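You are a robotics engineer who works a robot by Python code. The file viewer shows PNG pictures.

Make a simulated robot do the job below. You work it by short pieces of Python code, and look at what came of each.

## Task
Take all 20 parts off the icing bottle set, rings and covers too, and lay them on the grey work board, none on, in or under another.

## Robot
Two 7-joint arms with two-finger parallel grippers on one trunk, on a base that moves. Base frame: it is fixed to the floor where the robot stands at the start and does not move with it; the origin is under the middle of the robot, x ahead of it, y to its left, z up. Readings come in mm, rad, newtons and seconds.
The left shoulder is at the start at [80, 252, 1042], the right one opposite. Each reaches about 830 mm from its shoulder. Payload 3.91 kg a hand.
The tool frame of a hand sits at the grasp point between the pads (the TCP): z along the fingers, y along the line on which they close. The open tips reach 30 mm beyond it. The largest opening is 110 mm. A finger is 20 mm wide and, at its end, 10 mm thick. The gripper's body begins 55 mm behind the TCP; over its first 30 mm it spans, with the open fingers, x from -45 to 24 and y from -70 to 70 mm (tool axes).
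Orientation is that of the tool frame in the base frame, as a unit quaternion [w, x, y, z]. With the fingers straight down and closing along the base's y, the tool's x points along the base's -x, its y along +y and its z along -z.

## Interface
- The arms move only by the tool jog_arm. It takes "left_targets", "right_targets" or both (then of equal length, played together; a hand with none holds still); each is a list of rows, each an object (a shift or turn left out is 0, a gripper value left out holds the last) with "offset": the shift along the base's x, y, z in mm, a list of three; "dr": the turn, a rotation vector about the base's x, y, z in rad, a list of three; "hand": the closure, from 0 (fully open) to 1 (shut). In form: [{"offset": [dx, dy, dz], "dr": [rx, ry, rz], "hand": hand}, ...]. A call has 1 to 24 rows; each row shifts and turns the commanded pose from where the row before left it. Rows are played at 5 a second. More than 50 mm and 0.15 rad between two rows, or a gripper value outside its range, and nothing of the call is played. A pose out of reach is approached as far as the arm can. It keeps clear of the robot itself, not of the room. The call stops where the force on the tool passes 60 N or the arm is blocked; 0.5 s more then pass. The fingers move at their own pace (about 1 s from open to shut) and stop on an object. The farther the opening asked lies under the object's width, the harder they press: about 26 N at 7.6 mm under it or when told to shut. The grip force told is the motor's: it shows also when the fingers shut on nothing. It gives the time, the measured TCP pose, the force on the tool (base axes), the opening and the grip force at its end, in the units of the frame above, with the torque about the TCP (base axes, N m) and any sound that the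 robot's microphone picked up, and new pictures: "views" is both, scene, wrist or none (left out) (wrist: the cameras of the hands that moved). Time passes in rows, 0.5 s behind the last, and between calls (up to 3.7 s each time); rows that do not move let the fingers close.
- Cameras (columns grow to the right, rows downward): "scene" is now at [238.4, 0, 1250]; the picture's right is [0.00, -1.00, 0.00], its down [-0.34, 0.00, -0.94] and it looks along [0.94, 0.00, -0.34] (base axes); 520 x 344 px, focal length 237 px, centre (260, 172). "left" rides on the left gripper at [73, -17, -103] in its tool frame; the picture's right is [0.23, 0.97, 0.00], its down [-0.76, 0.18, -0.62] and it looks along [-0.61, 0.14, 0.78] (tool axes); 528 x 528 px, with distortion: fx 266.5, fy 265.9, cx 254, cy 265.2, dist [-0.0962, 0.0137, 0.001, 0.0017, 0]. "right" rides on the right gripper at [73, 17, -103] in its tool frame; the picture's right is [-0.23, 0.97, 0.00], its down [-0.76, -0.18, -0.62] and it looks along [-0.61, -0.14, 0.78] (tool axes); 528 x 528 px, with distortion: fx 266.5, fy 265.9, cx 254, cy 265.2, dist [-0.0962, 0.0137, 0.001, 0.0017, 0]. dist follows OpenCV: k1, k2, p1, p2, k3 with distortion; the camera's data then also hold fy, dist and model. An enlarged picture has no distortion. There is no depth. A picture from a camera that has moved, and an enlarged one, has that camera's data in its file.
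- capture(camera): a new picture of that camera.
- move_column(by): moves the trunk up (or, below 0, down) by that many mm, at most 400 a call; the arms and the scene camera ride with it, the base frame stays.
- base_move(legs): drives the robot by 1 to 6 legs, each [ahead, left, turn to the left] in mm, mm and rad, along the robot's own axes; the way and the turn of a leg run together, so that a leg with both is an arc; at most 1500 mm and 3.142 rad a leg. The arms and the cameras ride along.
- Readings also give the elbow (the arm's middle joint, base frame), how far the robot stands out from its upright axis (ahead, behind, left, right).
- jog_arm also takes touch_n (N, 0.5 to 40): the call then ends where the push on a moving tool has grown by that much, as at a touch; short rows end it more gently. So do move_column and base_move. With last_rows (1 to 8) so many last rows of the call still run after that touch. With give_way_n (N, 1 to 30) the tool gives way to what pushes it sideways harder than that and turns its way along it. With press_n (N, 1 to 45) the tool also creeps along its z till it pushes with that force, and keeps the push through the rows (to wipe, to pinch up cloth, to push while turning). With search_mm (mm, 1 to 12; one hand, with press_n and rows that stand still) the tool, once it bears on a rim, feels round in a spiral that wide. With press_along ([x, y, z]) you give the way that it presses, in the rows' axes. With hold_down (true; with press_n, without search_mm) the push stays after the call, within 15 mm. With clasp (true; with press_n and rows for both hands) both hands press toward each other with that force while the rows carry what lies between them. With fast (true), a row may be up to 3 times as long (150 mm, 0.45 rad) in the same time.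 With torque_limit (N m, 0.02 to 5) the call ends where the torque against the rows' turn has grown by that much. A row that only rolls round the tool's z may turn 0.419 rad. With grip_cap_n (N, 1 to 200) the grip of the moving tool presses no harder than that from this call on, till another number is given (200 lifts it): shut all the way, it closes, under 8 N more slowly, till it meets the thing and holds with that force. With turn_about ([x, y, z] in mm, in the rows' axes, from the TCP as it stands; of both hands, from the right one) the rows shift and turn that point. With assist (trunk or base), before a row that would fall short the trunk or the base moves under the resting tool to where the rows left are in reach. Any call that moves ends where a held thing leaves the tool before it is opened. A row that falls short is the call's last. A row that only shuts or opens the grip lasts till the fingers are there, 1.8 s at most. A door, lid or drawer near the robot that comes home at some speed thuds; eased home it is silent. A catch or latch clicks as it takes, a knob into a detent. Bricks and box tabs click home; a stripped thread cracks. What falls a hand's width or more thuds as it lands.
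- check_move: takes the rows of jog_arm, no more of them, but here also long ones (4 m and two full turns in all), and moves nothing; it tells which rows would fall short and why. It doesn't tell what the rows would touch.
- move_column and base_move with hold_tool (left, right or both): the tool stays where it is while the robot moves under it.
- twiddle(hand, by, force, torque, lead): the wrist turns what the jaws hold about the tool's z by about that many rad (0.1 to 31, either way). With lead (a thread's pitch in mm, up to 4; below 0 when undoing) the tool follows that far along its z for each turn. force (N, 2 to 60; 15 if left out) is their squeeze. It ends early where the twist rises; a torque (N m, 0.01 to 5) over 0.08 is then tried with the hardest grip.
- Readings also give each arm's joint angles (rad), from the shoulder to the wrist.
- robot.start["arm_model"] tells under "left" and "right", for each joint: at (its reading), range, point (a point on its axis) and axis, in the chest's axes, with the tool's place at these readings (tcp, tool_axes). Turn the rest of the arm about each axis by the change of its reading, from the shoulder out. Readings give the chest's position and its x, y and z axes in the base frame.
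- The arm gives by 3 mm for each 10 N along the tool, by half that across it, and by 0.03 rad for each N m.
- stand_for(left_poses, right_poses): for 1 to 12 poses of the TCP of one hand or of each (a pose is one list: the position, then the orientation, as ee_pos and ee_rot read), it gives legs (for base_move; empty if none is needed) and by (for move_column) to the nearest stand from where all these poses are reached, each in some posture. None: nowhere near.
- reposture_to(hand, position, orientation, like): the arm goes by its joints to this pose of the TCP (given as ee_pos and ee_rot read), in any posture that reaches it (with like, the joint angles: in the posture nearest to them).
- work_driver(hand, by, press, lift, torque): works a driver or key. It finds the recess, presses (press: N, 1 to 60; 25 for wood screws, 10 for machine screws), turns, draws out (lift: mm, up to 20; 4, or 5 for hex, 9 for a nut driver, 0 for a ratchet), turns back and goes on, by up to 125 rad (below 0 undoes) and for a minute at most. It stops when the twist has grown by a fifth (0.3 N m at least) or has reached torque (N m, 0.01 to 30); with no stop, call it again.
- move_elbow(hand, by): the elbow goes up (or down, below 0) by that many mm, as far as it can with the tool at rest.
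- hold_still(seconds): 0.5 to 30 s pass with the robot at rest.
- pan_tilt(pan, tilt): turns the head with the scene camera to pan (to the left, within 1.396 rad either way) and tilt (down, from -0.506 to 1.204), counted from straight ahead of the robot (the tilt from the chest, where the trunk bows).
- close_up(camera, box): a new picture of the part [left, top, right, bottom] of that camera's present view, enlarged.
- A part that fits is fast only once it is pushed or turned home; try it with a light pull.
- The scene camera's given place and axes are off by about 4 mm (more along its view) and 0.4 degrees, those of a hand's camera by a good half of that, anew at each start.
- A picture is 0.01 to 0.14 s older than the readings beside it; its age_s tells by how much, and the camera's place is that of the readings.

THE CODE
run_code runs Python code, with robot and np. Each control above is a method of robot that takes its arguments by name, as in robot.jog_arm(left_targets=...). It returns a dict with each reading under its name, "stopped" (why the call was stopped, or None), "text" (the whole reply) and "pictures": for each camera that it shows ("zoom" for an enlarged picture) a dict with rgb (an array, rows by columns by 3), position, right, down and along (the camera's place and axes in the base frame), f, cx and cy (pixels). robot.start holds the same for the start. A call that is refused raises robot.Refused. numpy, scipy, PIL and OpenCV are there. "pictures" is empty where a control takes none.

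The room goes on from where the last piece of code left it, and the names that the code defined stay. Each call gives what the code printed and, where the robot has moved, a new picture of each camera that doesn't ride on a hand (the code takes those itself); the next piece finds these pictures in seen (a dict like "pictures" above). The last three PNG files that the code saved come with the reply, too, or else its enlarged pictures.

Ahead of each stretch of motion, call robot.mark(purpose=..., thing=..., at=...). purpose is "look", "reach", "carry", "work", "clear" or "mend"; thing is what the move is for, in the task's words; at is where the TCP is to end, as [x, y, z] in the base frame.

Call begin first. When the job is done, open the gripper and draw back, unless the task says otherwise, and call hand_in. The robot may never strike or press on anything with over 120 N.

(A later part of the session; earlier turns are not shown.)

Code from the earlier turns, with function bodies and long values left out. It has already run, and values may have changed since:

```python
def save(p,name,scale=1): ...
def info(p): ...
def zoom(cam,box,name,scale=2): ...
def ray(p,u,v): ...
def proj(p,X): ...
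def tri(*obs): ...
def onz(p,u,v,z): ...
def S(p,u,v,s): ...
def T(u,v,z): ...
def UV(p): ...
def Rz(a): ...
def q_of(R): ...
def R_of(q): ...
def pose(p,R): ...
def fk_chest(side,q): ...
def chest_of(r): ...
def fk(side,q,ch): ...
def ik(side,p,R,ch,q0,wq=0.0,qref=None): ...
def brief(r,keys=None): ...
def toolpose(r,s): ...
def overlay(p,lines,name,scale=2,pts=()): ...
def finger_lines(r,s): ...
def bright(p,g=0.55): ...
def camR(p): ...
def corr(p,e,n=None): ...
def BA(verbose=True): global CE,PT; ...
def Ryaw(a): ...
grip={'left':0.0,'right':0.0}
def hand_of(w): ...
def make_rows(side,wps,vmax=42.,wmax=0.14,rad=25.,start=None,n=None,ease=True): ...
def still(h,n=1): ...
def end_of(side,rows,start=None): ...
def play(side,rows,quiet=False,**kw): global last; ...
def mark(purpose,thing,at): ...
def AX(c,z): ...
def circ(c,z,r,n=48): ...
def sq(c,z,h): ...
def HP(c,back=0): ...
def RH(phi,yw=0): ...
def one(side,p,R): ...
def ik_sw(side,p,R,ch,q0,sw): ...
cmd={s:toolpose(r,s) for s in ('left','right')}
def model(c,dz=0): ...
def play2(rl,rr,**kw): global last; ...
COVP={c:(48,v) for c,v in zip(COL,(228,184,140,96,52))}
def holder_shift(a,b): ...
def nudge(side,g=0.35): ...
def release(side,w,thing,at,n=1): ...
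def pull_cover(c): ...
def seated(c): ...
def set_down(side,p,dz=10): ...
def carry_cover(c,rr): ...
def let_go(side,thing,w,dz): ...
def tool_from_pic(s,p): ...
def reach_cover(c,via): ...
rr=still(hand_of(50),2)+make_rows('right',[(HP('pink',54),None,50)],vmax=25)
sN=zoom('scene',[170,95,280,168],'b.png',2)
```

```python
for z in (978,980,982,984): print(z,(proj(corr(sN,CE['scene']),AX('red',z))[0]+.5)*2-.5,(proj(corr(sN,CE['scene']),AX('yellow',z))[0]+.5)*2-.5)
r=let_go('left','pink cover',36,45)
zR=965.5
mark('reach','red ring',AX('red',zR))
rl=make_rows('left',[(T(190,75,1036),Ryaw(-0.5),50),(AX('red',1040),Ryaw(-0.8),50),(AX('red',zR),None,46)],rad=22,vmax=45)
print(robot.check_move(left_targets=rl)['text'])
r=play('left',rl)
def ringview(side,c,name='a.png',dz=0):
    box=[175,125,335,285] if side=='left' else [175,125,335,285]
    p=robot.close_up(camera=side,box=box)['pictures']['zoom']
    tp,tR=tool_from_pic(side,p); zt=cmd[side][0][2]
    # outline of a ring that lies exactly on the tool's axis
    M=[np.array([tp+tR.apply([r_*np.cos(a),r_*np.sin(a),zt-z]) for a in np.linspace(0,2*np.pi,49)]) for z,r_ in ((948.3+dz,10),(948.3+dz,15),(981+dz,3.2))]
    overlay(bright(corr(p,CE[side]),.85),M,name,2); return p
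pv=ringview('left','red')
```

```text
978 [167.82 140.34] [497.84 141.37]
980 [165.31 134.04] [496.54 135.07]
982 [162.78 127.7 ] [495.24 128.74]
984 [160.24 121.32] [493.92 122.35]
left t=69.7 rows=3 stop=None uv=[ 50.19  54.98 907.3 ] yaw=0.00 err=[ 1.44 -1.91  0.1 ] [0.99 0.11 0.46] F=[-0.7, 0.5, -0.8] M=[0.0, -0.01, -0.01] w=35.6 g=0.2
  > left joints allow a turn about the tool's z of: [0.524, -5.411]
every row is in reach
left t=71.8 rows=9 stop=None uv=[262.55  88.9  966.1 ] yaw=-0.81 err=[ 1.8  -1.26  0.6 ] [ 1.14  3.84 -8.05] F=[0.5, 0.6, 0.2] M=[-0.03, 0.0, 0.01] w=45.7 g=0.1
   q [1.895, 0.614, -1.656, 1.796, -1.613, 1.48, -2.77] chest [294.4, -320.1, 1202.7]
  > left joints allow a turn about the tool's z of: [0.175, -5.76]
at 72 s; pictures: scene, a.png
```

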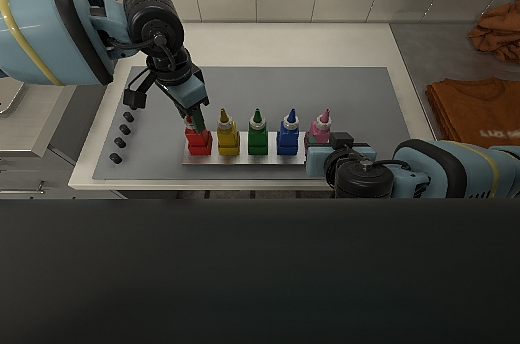

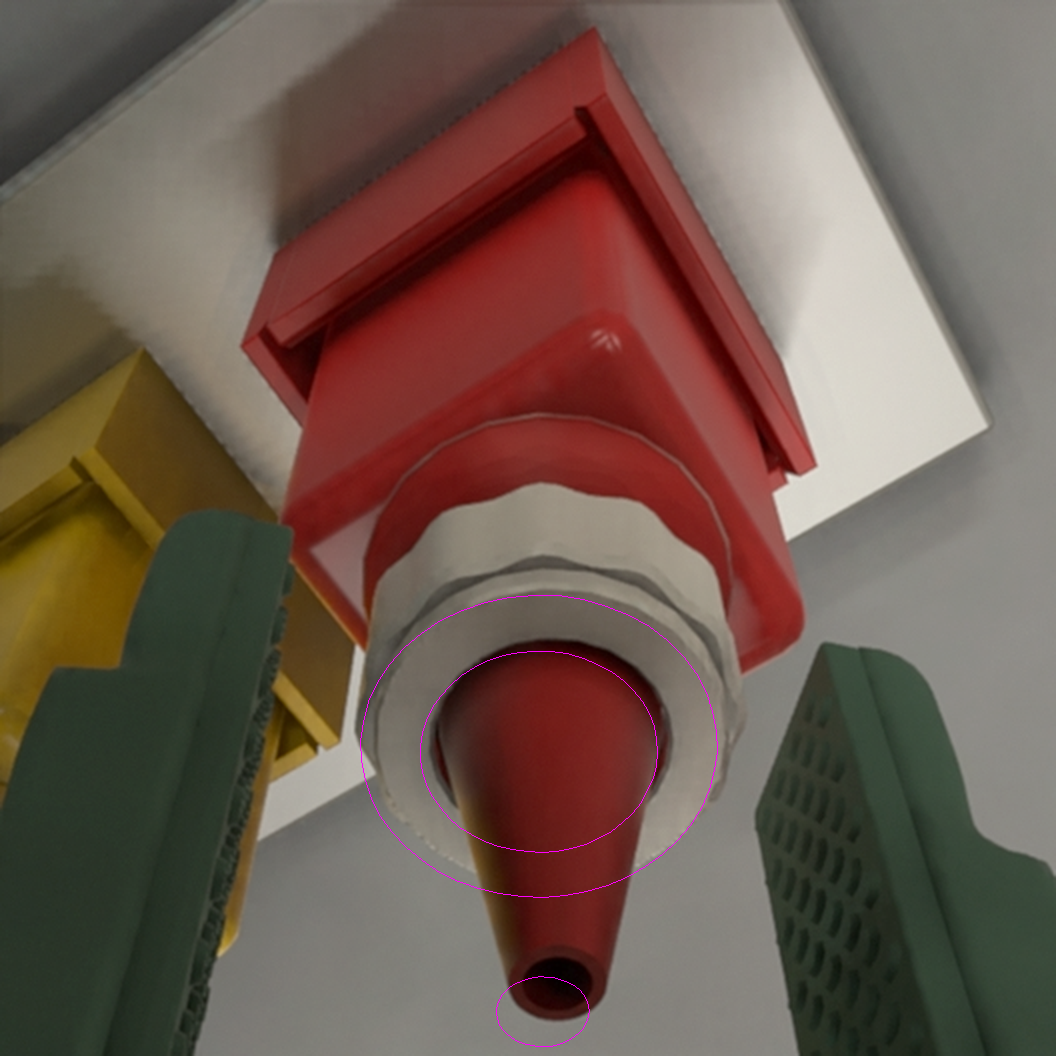

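```python
def axis_offset(side,p,feats,scale=2):
    """feats: (u,v,z world). returns world offset from the tool's axis to the part's axis"""
    tp,tR=tool_from_pic(side,p); zt=cmd[side][0][2]; q=corr(p,CE[side]); out=[]
    for u,v,z in feats:
        o,d=ray(*S(q,u,v,scale)); o=tR.inv().apply(o-tp); d=tR.inv().apply(d)
        X=o+d*((zt-z)-o[2])/d[2]; out.append(tR.apply([X[0],X[1],0]))
        print('  tool xy',X[:2],'world',out[-1])
    m=np.mean(out,0); m[2]=0; return m
off=axis_offset('left',pv,[(551,741,948.3),(557,983,980)])
print(off, UV(cmd['left'][0]+off), UV(tool_from_pic('left',pv)[0]+off))
```

```text
tool xy [1.68 0.63] world [-1.05  1.46  0.  ]
  tool xy [1.98 0.54] world [-1.35  1.55  0.01]
[-1.2  1.5  0. ] [259.19  86.59 965.5 ] [260.02  85.19 965.93]
at 72 s; pictures: none, as the robot has not moved
```

```python
def turn_rows(angs,rise):
    return [dict(offset=[0.,0.,float(rise*a)],dr=[0.,0.,float(a)],hand=1.0) for a in angs]
mark('work','red ring',AX('red',zR+4))
rows=[dict(offset=[float(x) for x in off],dr=[0.,0.,0.],hand=hand_of(39))]+still(1.0)
cmd['left']=(cmd['left'][0]-off,cmd['left'][1])
r=play('left',rows)
try:
    r=play('left',turn_rows([0.12,0.2,0.3,0.3],0.6),torque_limit=0.9)
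except robot.Refused as e:
    print('refused',e)
pv=ringview('left','red',dz=0.55)
sN=zoom('scene',[150,85,260,158],'b.png',2)
```

```text
left t=72.5 rows=2 stop=None uv=[259.93  87.76 966.3 ] yaw=-0.80 err=[0.1  1.04 0.8 ] [ 0.   -0.    2.67] F=[1.5, -1.5, 3.2] M=[-0.05, -0.06, 0.02] w=31.3 g=25.7
   q [1.894, 0.625, -1.655, 1.806, -1.616, 1.478, -2.763] chest [294.5, -320.2, 1202.8]
  > left joints allow a turn about the tool's z of: [0.175, -5.76]
left t=73.8 rows=4 stop=None uv=[260.89  87.03 966.3 ] yaw=0.12 err=[-0.4  -0.06  0.25] [-10.19   0.27  -2.  ] F=[-0.6, -2.8, 1.1] M=[-0.14, 0.05, -0.01] w=31.3 g=26.0
   q [1.878, 0.628, -1.642, 1.805, -1.62, 1.478, -1.85] chest [293.4, -318.4, 1204.9]
  > left joints allow a turn about the tool's z of: [1.047, -4.887]
at 74 s; pictures: scene, a.png, b.png
```

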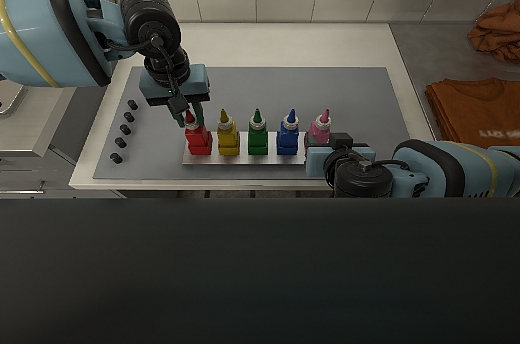

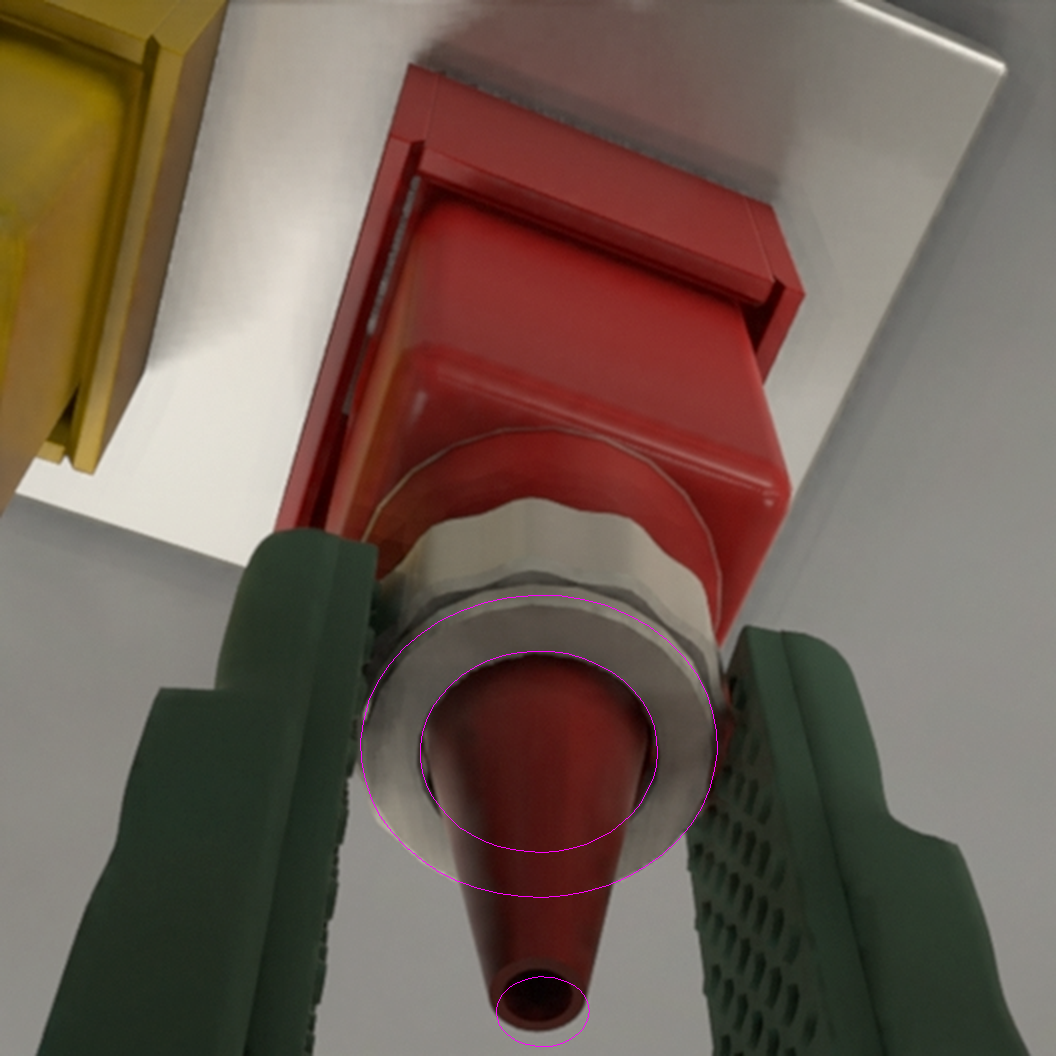

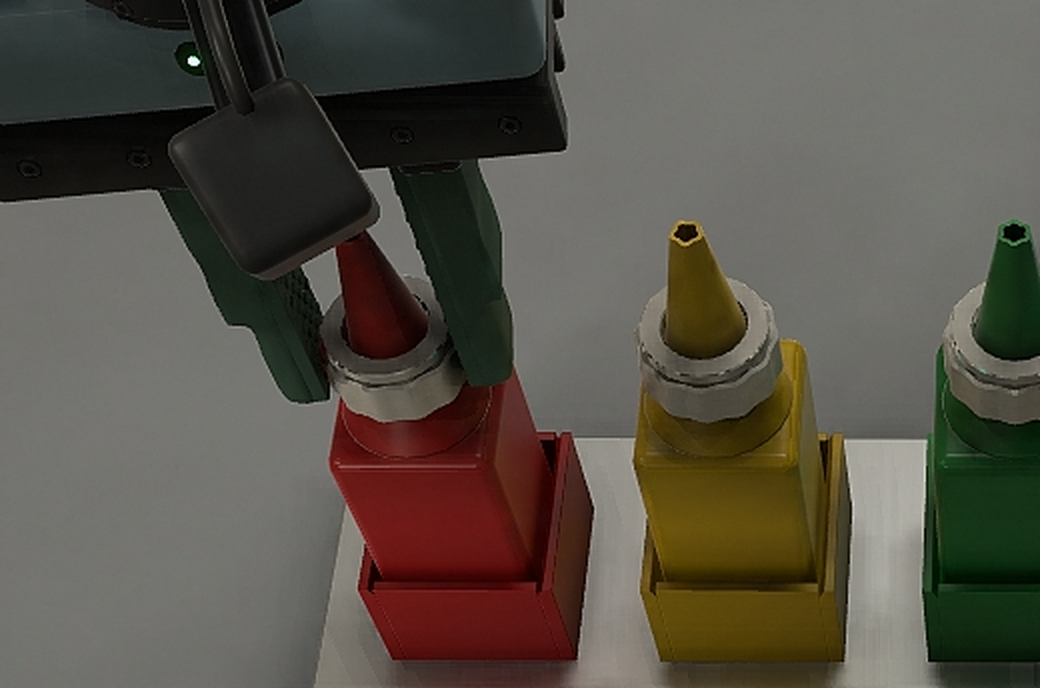

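```python
rows=turn_rows([0.25]+[0.41]*10+[0.3,0.1],0.6)+[dict(offset=[0.,0.,2.],dr=[0.,0.,0.],hand=1.0) for _ in range(2)]
mark('work','red ring',end_of('left',rows)[0])
r=play('left',rows,torque_limit=0.9)
pv=ringview('left','red',dz=7.4)
sN=zoom('scene',[150,85,260,158],'b.png',2)
rN=zoom('right',[290,150,528,388],'c.png',2)
```

```text
left t=77.0 rows=15 stop=None uv=[259.74  87.39 970.8 ] yaw=-1.41 err=[-0.3   1.14 -2.1 ] [-4.43  0.59  2.36] F=[-0.3, -0.9, -1.9] M=[-0.16, -0.01, -0.03] w=31.3 g=25.8
   q [1.817, 0.628, -1.538, 1.808, -1.658, 1.56, 2.901] chest [293.4, -318.8, 1202.9]
  > left joints allow a turn about the tool's z of: [5.76, 0.0]
at 77 s; pictures: scene, a.png, b.png, c.png
```

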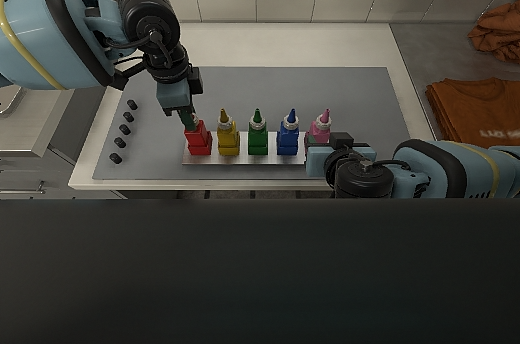

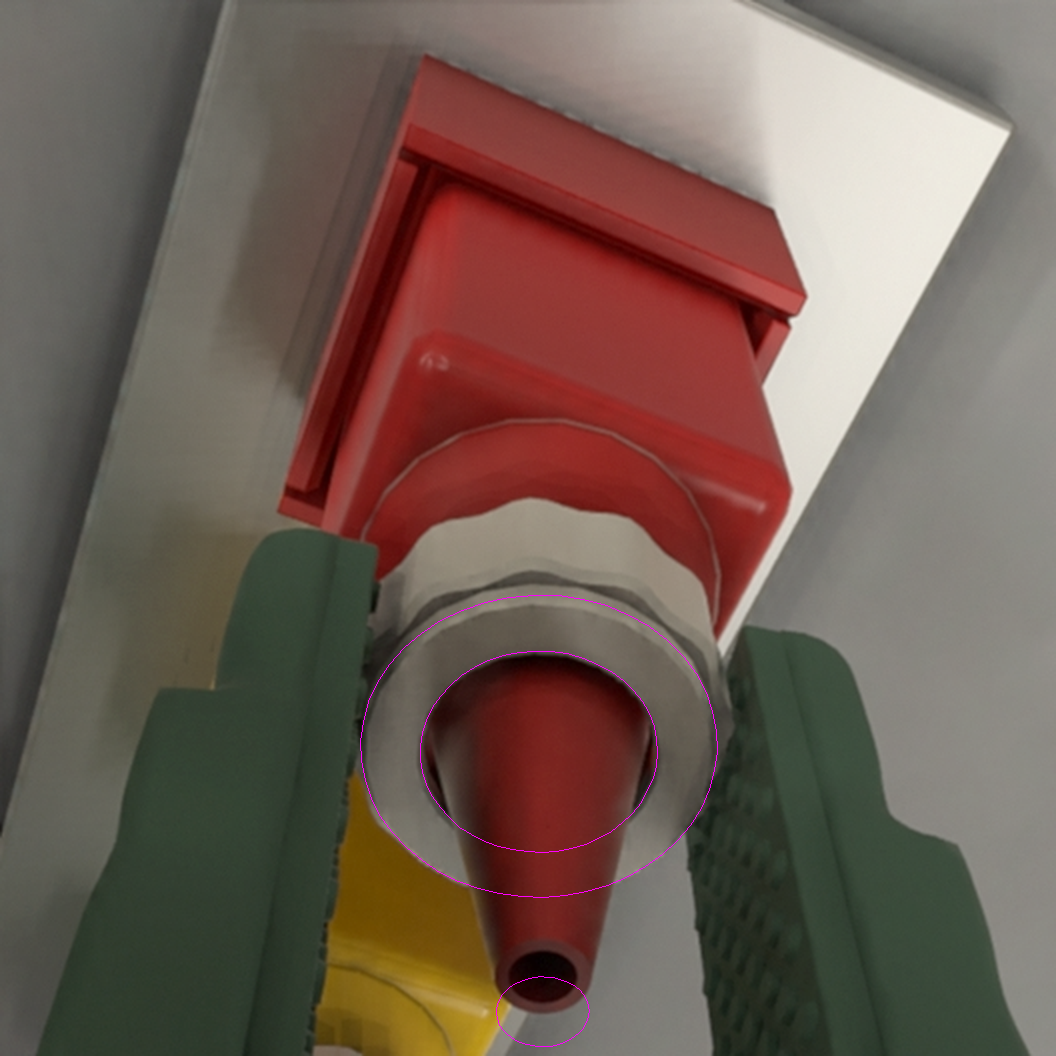

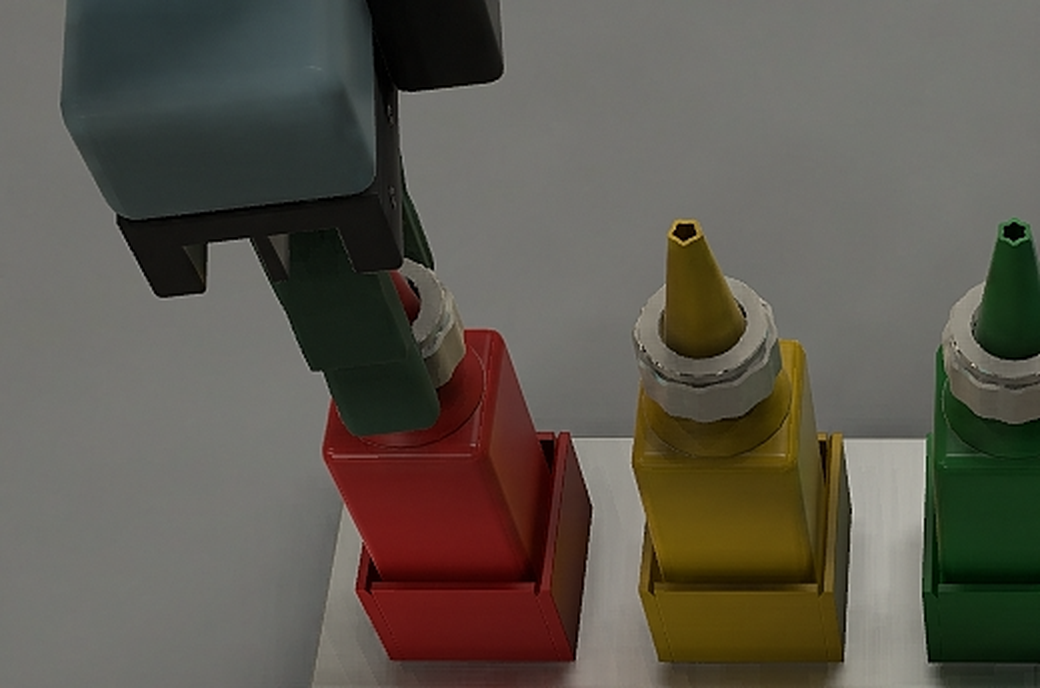

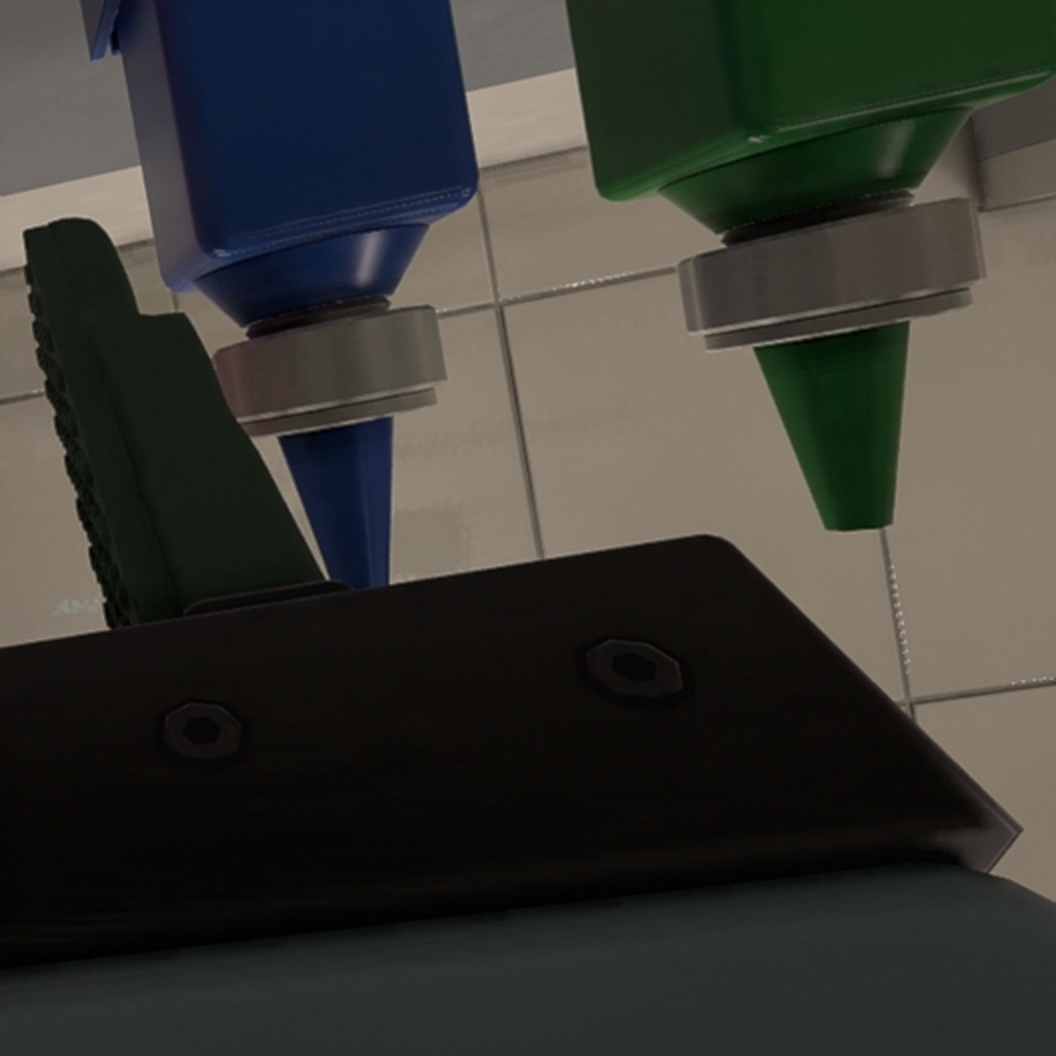

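```python
def back_rows(ang,w):
    n=int(np.ceil(ang/0.41+0.6)); wt=np.ones(n); wt[0]=0.7; wt[-1]=0.6; a=wt/wt.sum()*ang
    assert a.max()<0.419,a
    return [dict(offset=[0.,0.,0.],dr=[0.,0.,-float(x)],hand=hand_of(w)) for x in a]
mark('work','red ring',AX('red',zR+3))
rows=[dict(offset=[0.,0.,-4.4],dr=[0.,0.,0.],hand=1.0)]+still(hand_of(41))+back_rows(5.6,41)
r=play('left',rows)
pv=ringview('left','red',dz=2.8)
```

```text
left t=81.0 rows=17 stop=None uv=[261.32  87.54 967.9 ] yaw=-0.74 err=[ 0.2  -0.36 -0.6 ] [-4.8   5.38 -7.17] F=[0.1, -0.6, -0.2] M=[0.0, -0.01, -0.02] w=41.3 g=0.2
   q [1.883, 0.627, -1.642, 1.805, -1.616, 1.487, -2.702] chest [294.1, -320.3, 1203.1]
  > left joints allow a turn about the tool's z of: [0.175, -5.76]
at 81 s; pictures: scene, a.png
```

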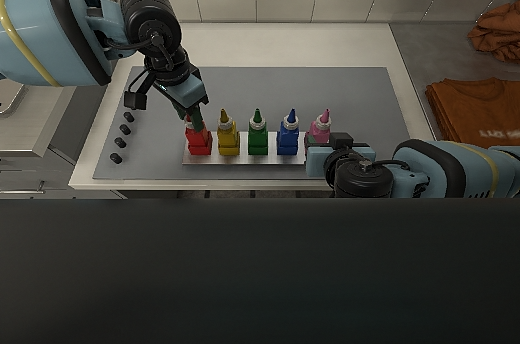

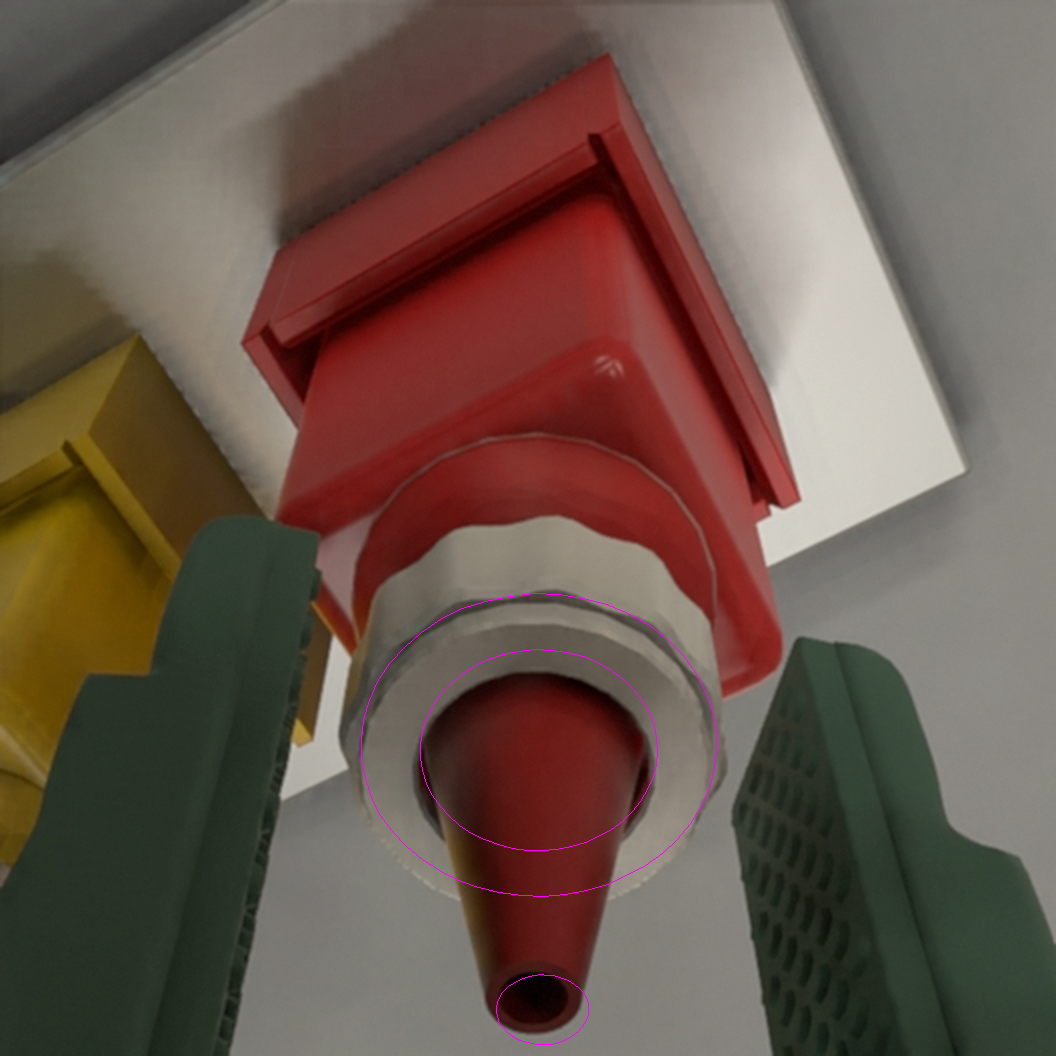

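```python
off=axis_offset('left',pv,[(535,775,951.1),(535,998,980)]); print(off)
rows=[dict(offset=[float(x) for x in off*0.7],dr=[0.,0.,0.],hand=hand_of(38))]+still(1.0)
cmd['left']=(cmd['left'][0]-off*0.7,cmd['left'][1])
rows+=turn_rows([0.2,0.35,0.41,0.34],2.6)
r=play('left',rows)
pv=ringview('left','red',dz=6.4)
```

```text
tool xy [-2.05  0.15] world [ 1.86 -0.88 -0.  ]
  tool xy [-2.21  0.  ] world [ 1.92 -1.09  0.  ]
[ 1.89 -0.99  0.  ]
left t=82.9 rows=6 stop=None uv=[260.86  88.67 969.8 ] yaw=0.58 err=[ 1.2   0.34 -2.08] [-1.84 -0.77  5.16] F=[-0.2, -0.5, -1.5] M=[-0.07, 0.02, -0.01] w=31.8 g=25.9
   q [1.887, 0.627, -1.625, 1.81, -1.62, 1.501, -1.391] chest [294.7, -319.2, 1201.6]
  > left joints allow a turn about the tool's z of: [1.571, -4.363]
at 83 s; pictures: scene, a.png
```

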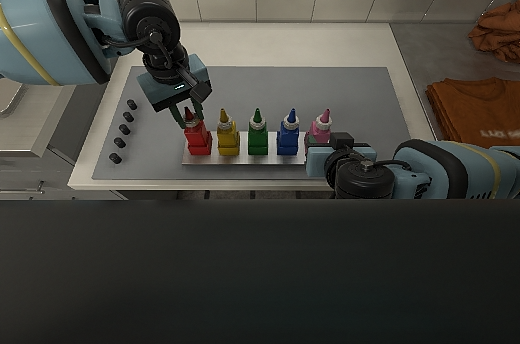

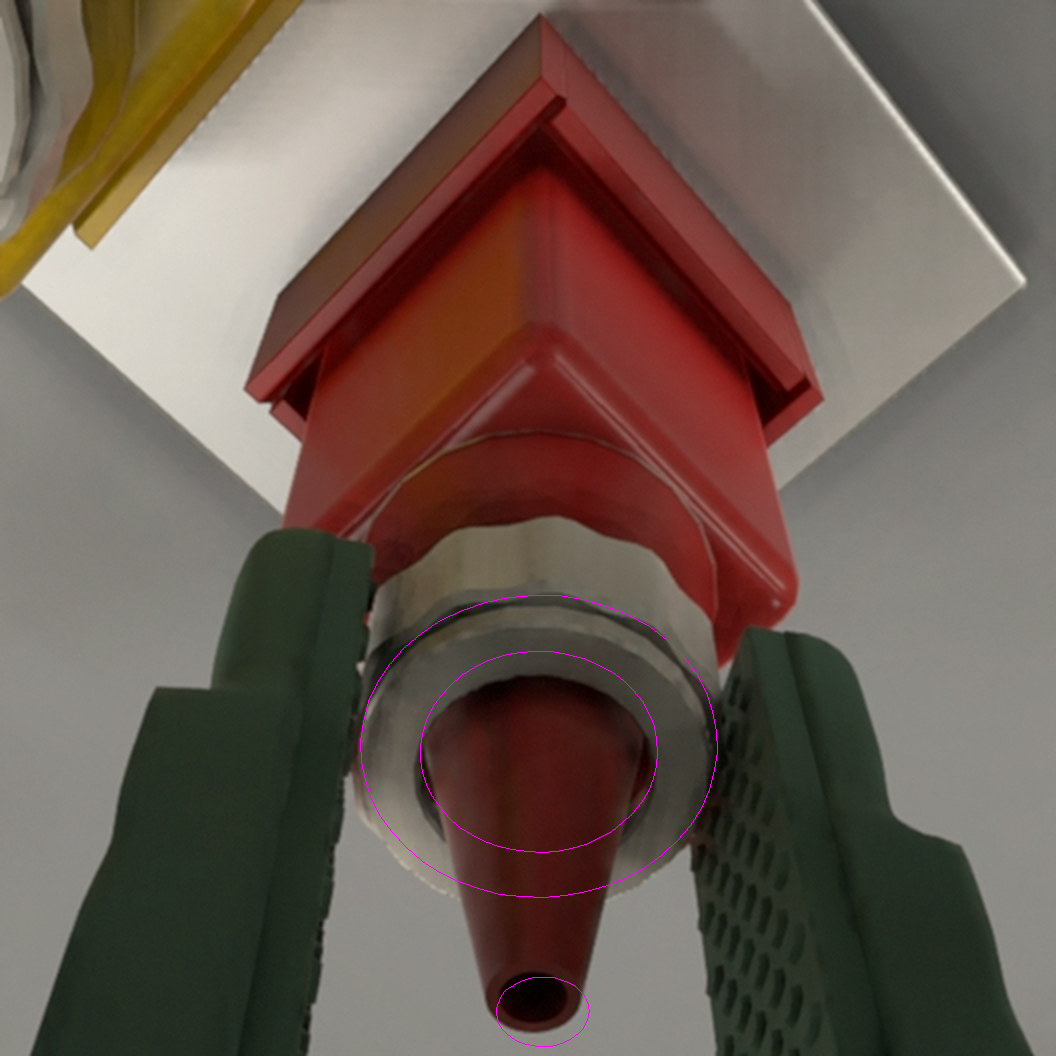

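```python
def tipview(side,name,scale=1.0):
    p=robot.close_up(camera=side,box=[175,125,335,285])['pictures']['zoom']; return p
r=play('left',turn_rows([0.3,0.41,0.41,0.2],0.5))
pv=ringview('left','red',dz=7.0)
```

```text
left t=84.0 rows=4 stop=None uv=[260.69  87.48 970.6 ] yaw=1.89 err=[ 0.    0.24 -1.94] [-6.21  1.21 -1.01] F=[-0.4, -1.2, -1.3] M=[-0.02, 0.09, -0.01] w=31.8 g=26.0
   q [1.864, 0.627, -1.604, 1.803, -1.628, 1.513, -0.08] chest [294.1, -320.1, 1203.1]
  > left joints allow a turn about the tool's z of: [2.793, -2.967]
at 84 s; pictures: scene, a.png
```

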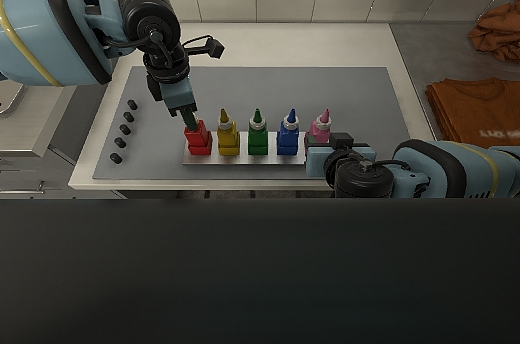

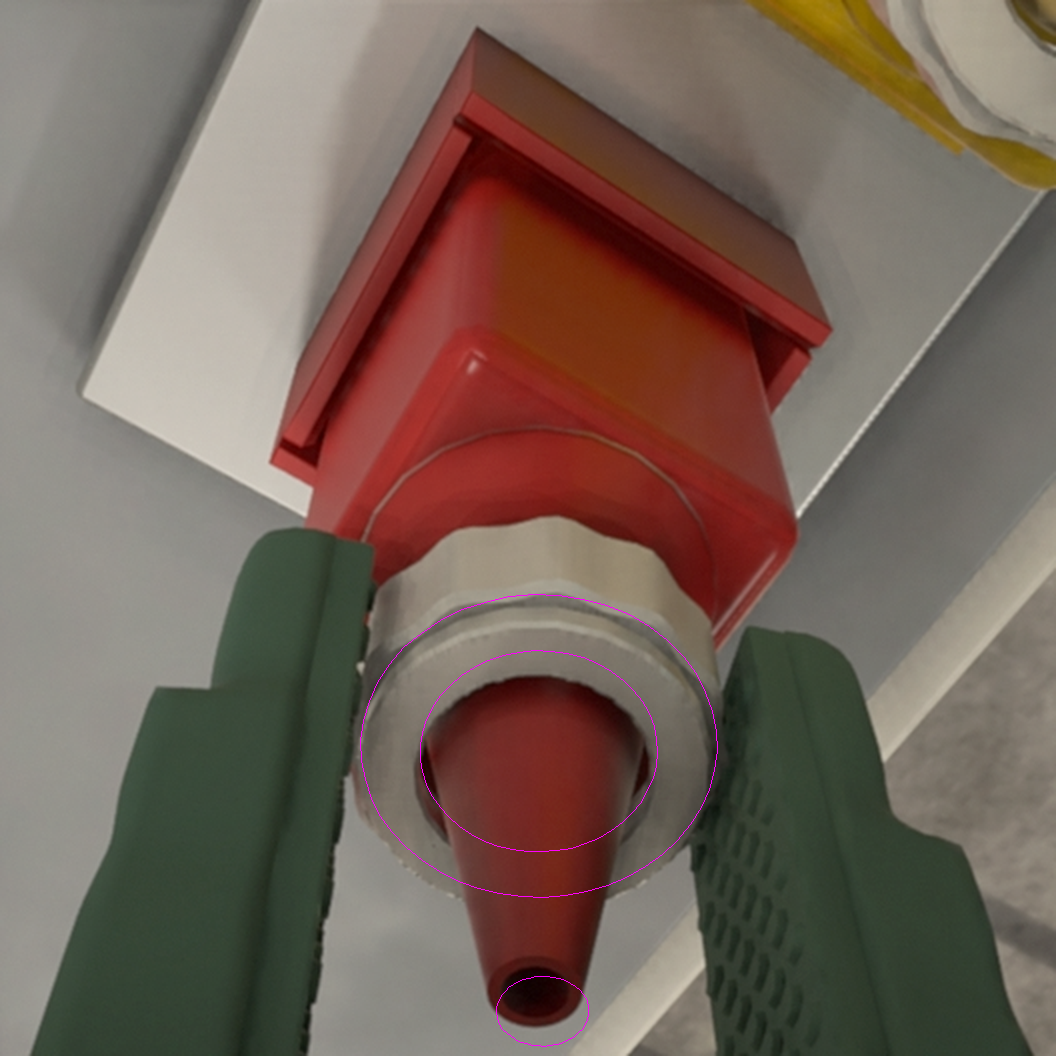

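```python
r=play('left',turn_rows([0.3,0.41,0.41,0.2],1.2))
pv=ringview('left','red',dz=8.6)
```

```text
left t=85.3 rows=4 stop=None uv=[260.2   87.59 971.8 ] yaw=-3.07 err=[ 0.    0.74 -2.33] [-0.   -0.   -1.02] F=[-1.0, -0.5, -1.3] M=[0.03, 0.13, -0.01] w=31.8 g=26.7
   q [1.845, 0.627, -1.576, 1.805, -1.641, 1.536, 1.243] chest [293.9, -320.0, 1203.3]
  > left joints allow a turn about the tool's z of: [4.189, -1.745]
at 85 s; pictures: scene, a.png
```

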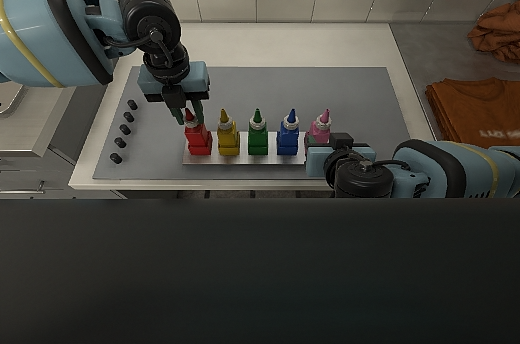

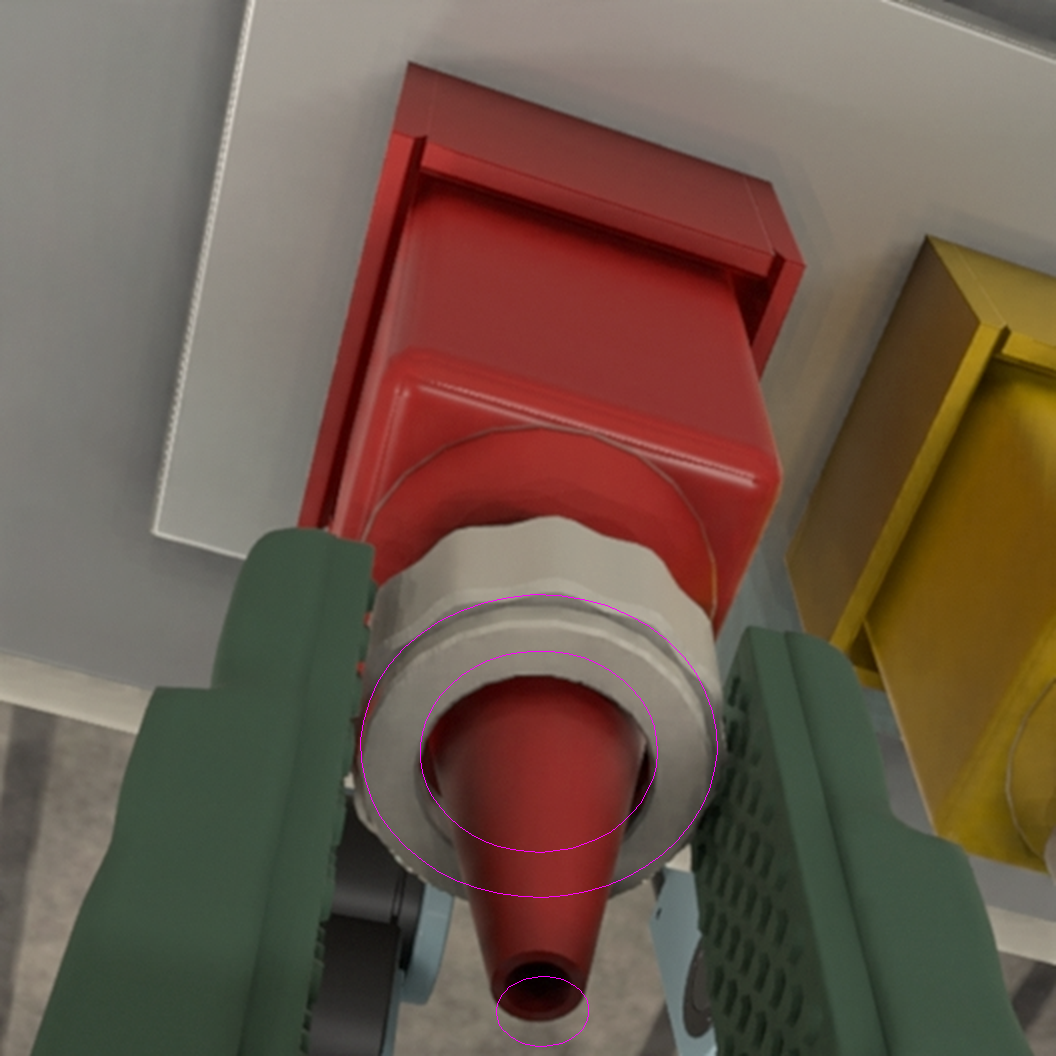

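```python
r=play('left',turn_rows([0.3,0.41,0.41,0.38,0.15],0.9))
pv=ringview('left','red',dz=10)
sN=zoom('scene',[150,85,260,158],'b.png',2)
```

```text
left t=86.7 rows=5 stop=None uv=[260.2   88.52 974.6 ] yaw=-1.42 err=[ 0.9   0.94 -1.01] [-3.82  5.04  0.72] F=[-0.8, 0.9, -2.3] M=[-0.04, 0.06, -0.04] w=31.8 g=26.0
   q [1.836, 0.625, -1.557, 1.799, -1.641, 1.552, 2.885] chest [294.1, -320.0, 1203.2]
  > left joints allow a turn about the tool's z of: [5.76, 0.0]
at 87 s; pictures: scene, a.png, b.png
```

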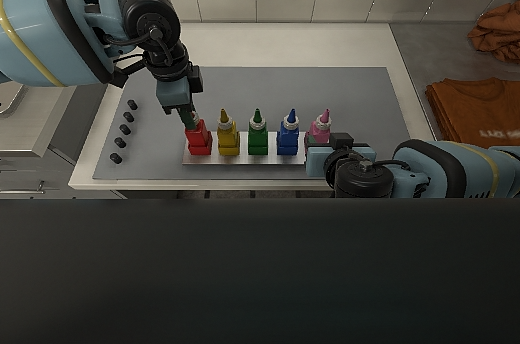

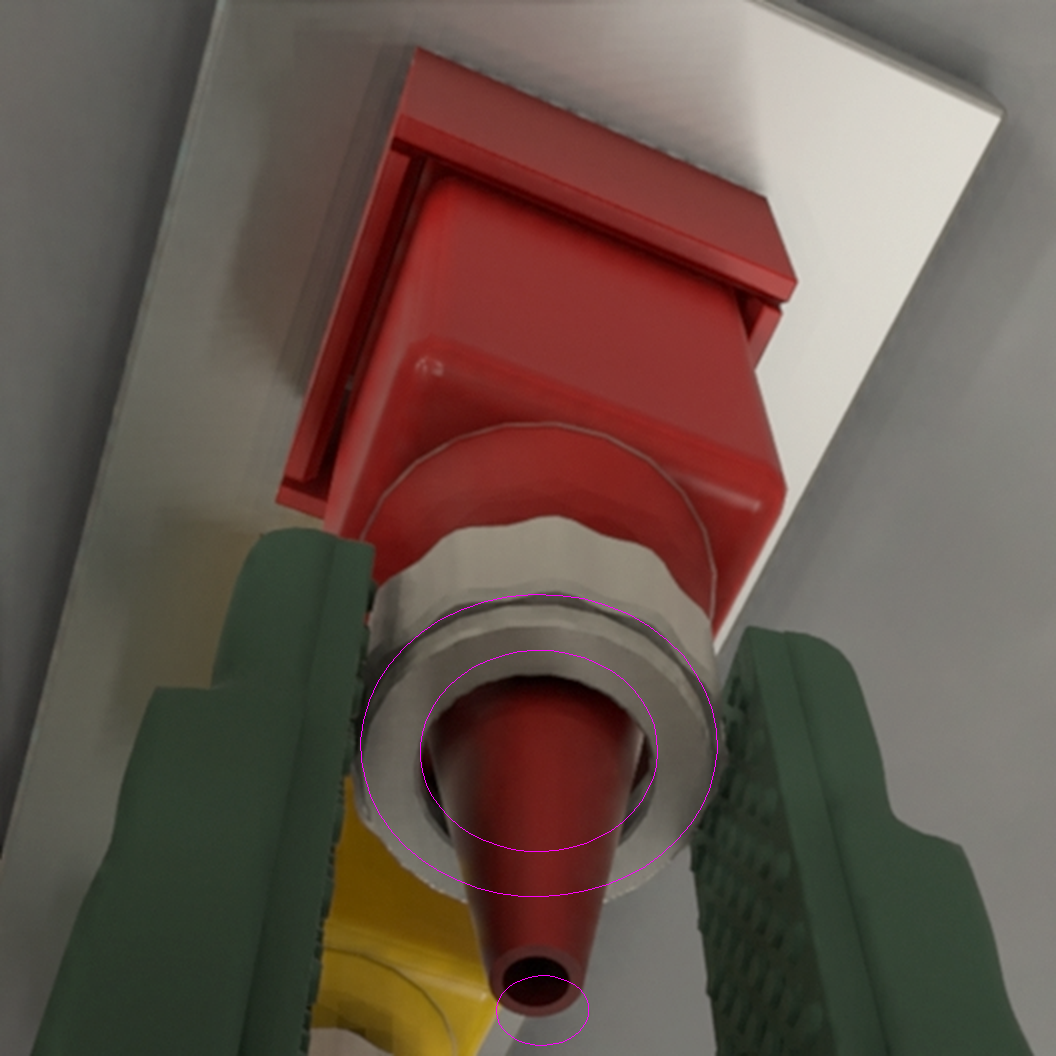

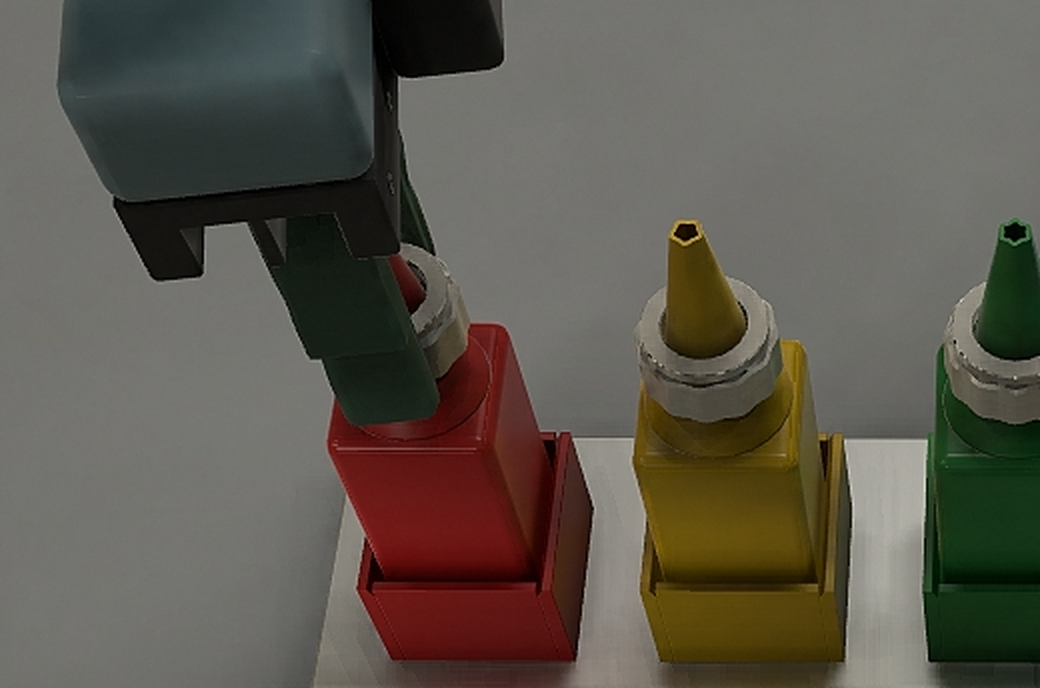

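```python
mark('work','red ring',AX('red',zR+3.6))
rows=[dict(offset=[0.,0.,-5.5],dr=[0.,0.,0.],hand=1.0)]+still(1.0)+still(hand_of(41))+back_rows(5.6,41)
r=play('left',rows)
pv=ringview('left','red',dz=4.6)
```

```text
left t=91.0 rows=18 stop=None uv=[261.97  87.7  967.8 ] yaw=-0.75 err=[ 0.5  -0.96 -2.31] [ 0.51  1.93 -5.41] F=[-0.1, -0.6, -0.3] M=[0.02, -0.03, -0.01] w=40.5 g=0.1
   q [1.887, 0.621, -1.641, 1.803, -1.618, 1.492, -2.71] chest [293.9, -319.9, 1203.2]
  > left joints allow a turn about the tool's z of: [0.175, -5.76]
at 91 s; pictures: scene, a.png
```

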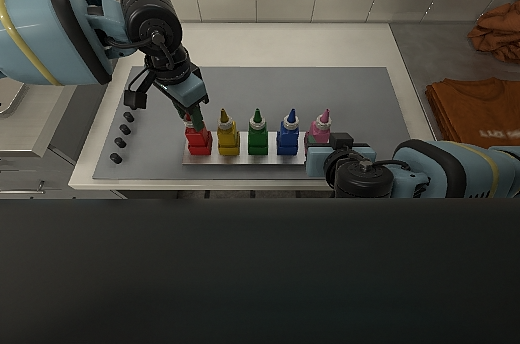

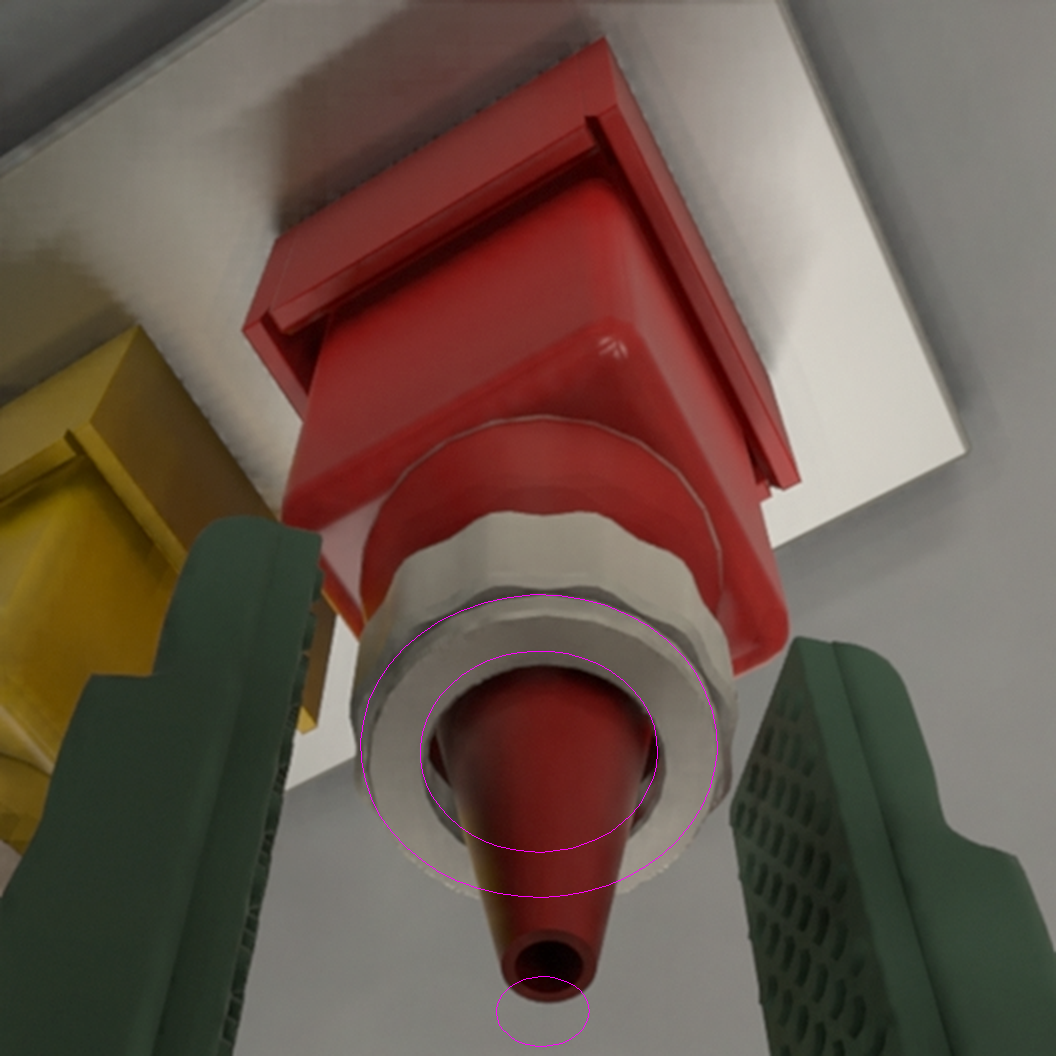

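```python
cmd['left']=(cmd['left'][0]-[0,0,1.6],cmd['left'][1])
r=play('left',still(1.0)+turn_rows([0.2,0.38,0.41,0.41,0.2],2.8))
pv=ringview('left','red',dz=7.5)
```

```text
left t=92.9 rows=6 stop=None uv=[261.19  88.8  973.4 ] yaw=0.86 err=[1.4  0.04 0.41] [-7.21  0.34 -1.  ] F=[0.2, -1.2, -1.6] M=[-0.09, -0.03, 0.02] w=31.9 g=25.6
   q [1.885, 0.628, -1.627, 1.805, -1.611, 1.497, -1.112] chest [294.0, -320.2, 1203.5]
  > left joints allow a turn about the tool's z of: [1.745, -4.014]
at 93 s; pictures: scene, a.png
```

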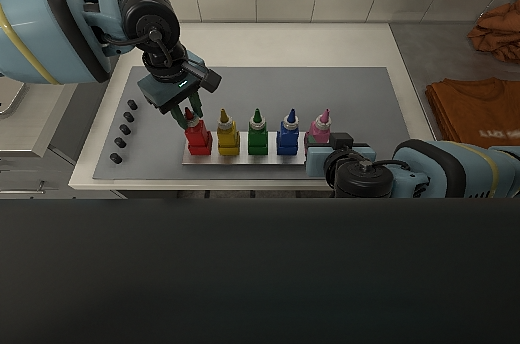

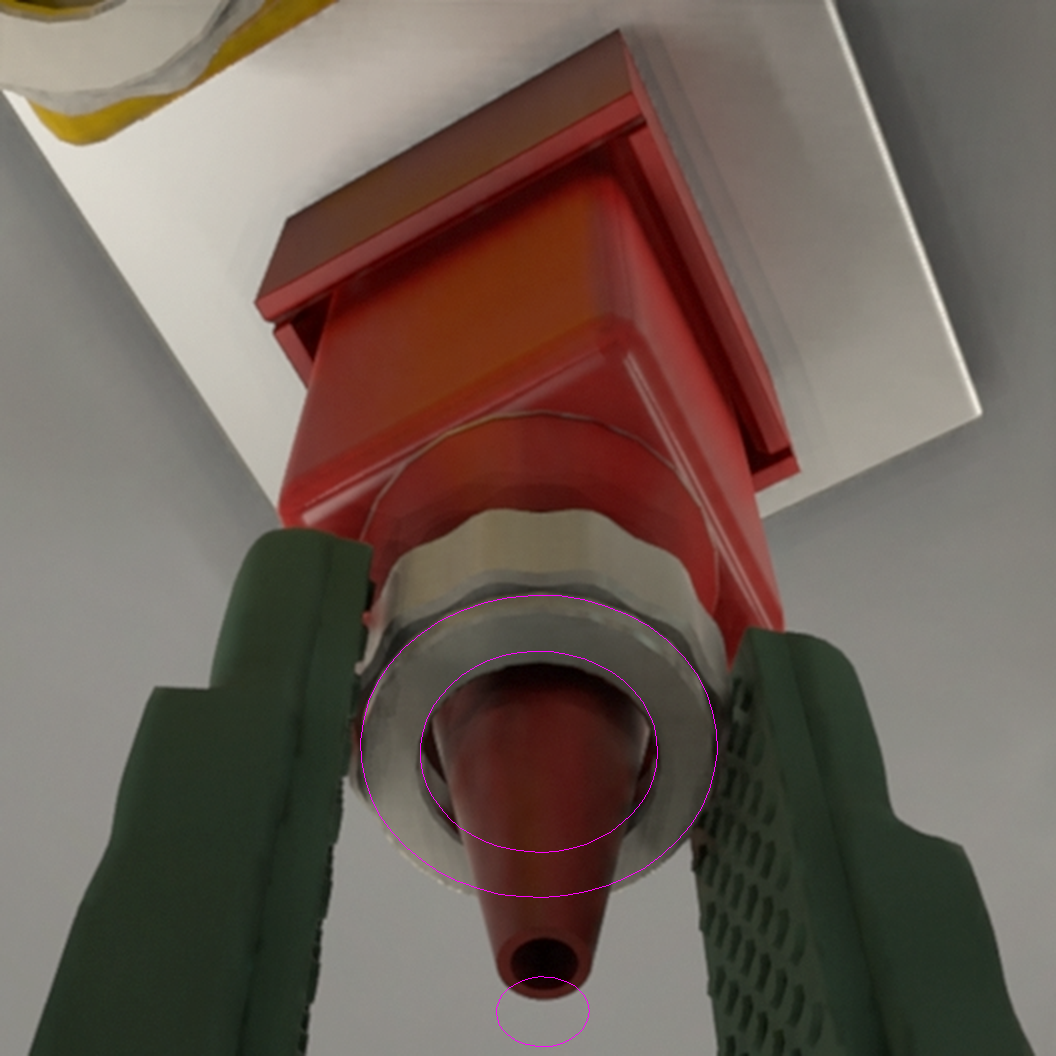

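```python
r=play('left',turn_rows([0.25,0.41,0.41,0.41,0.37,0.15],0.35))
pv=ringview('left','red',dz=8.2)
```

```text
left t=94.5 rows=6 stop=None uv=[261.07  88.73 973.4 ] yaw=2.86 err=[ 1.3   0.14 -0.29] [-4.06 -1.88 -1.89] F=[-0.3, -0.3, -1.3] M=[-0.03, -0.01, -0.02] w=31.9 g=26.0
   q [1.874, 0.628, -1.609, 1.808, -1.621, 1.513, 0.894] chest [294.3, -320.0, 1202.7]
  > left joints allow a turn about the tool's z of: [3.84, -2.094]
at 94 s; pictures: scene, a.png
```

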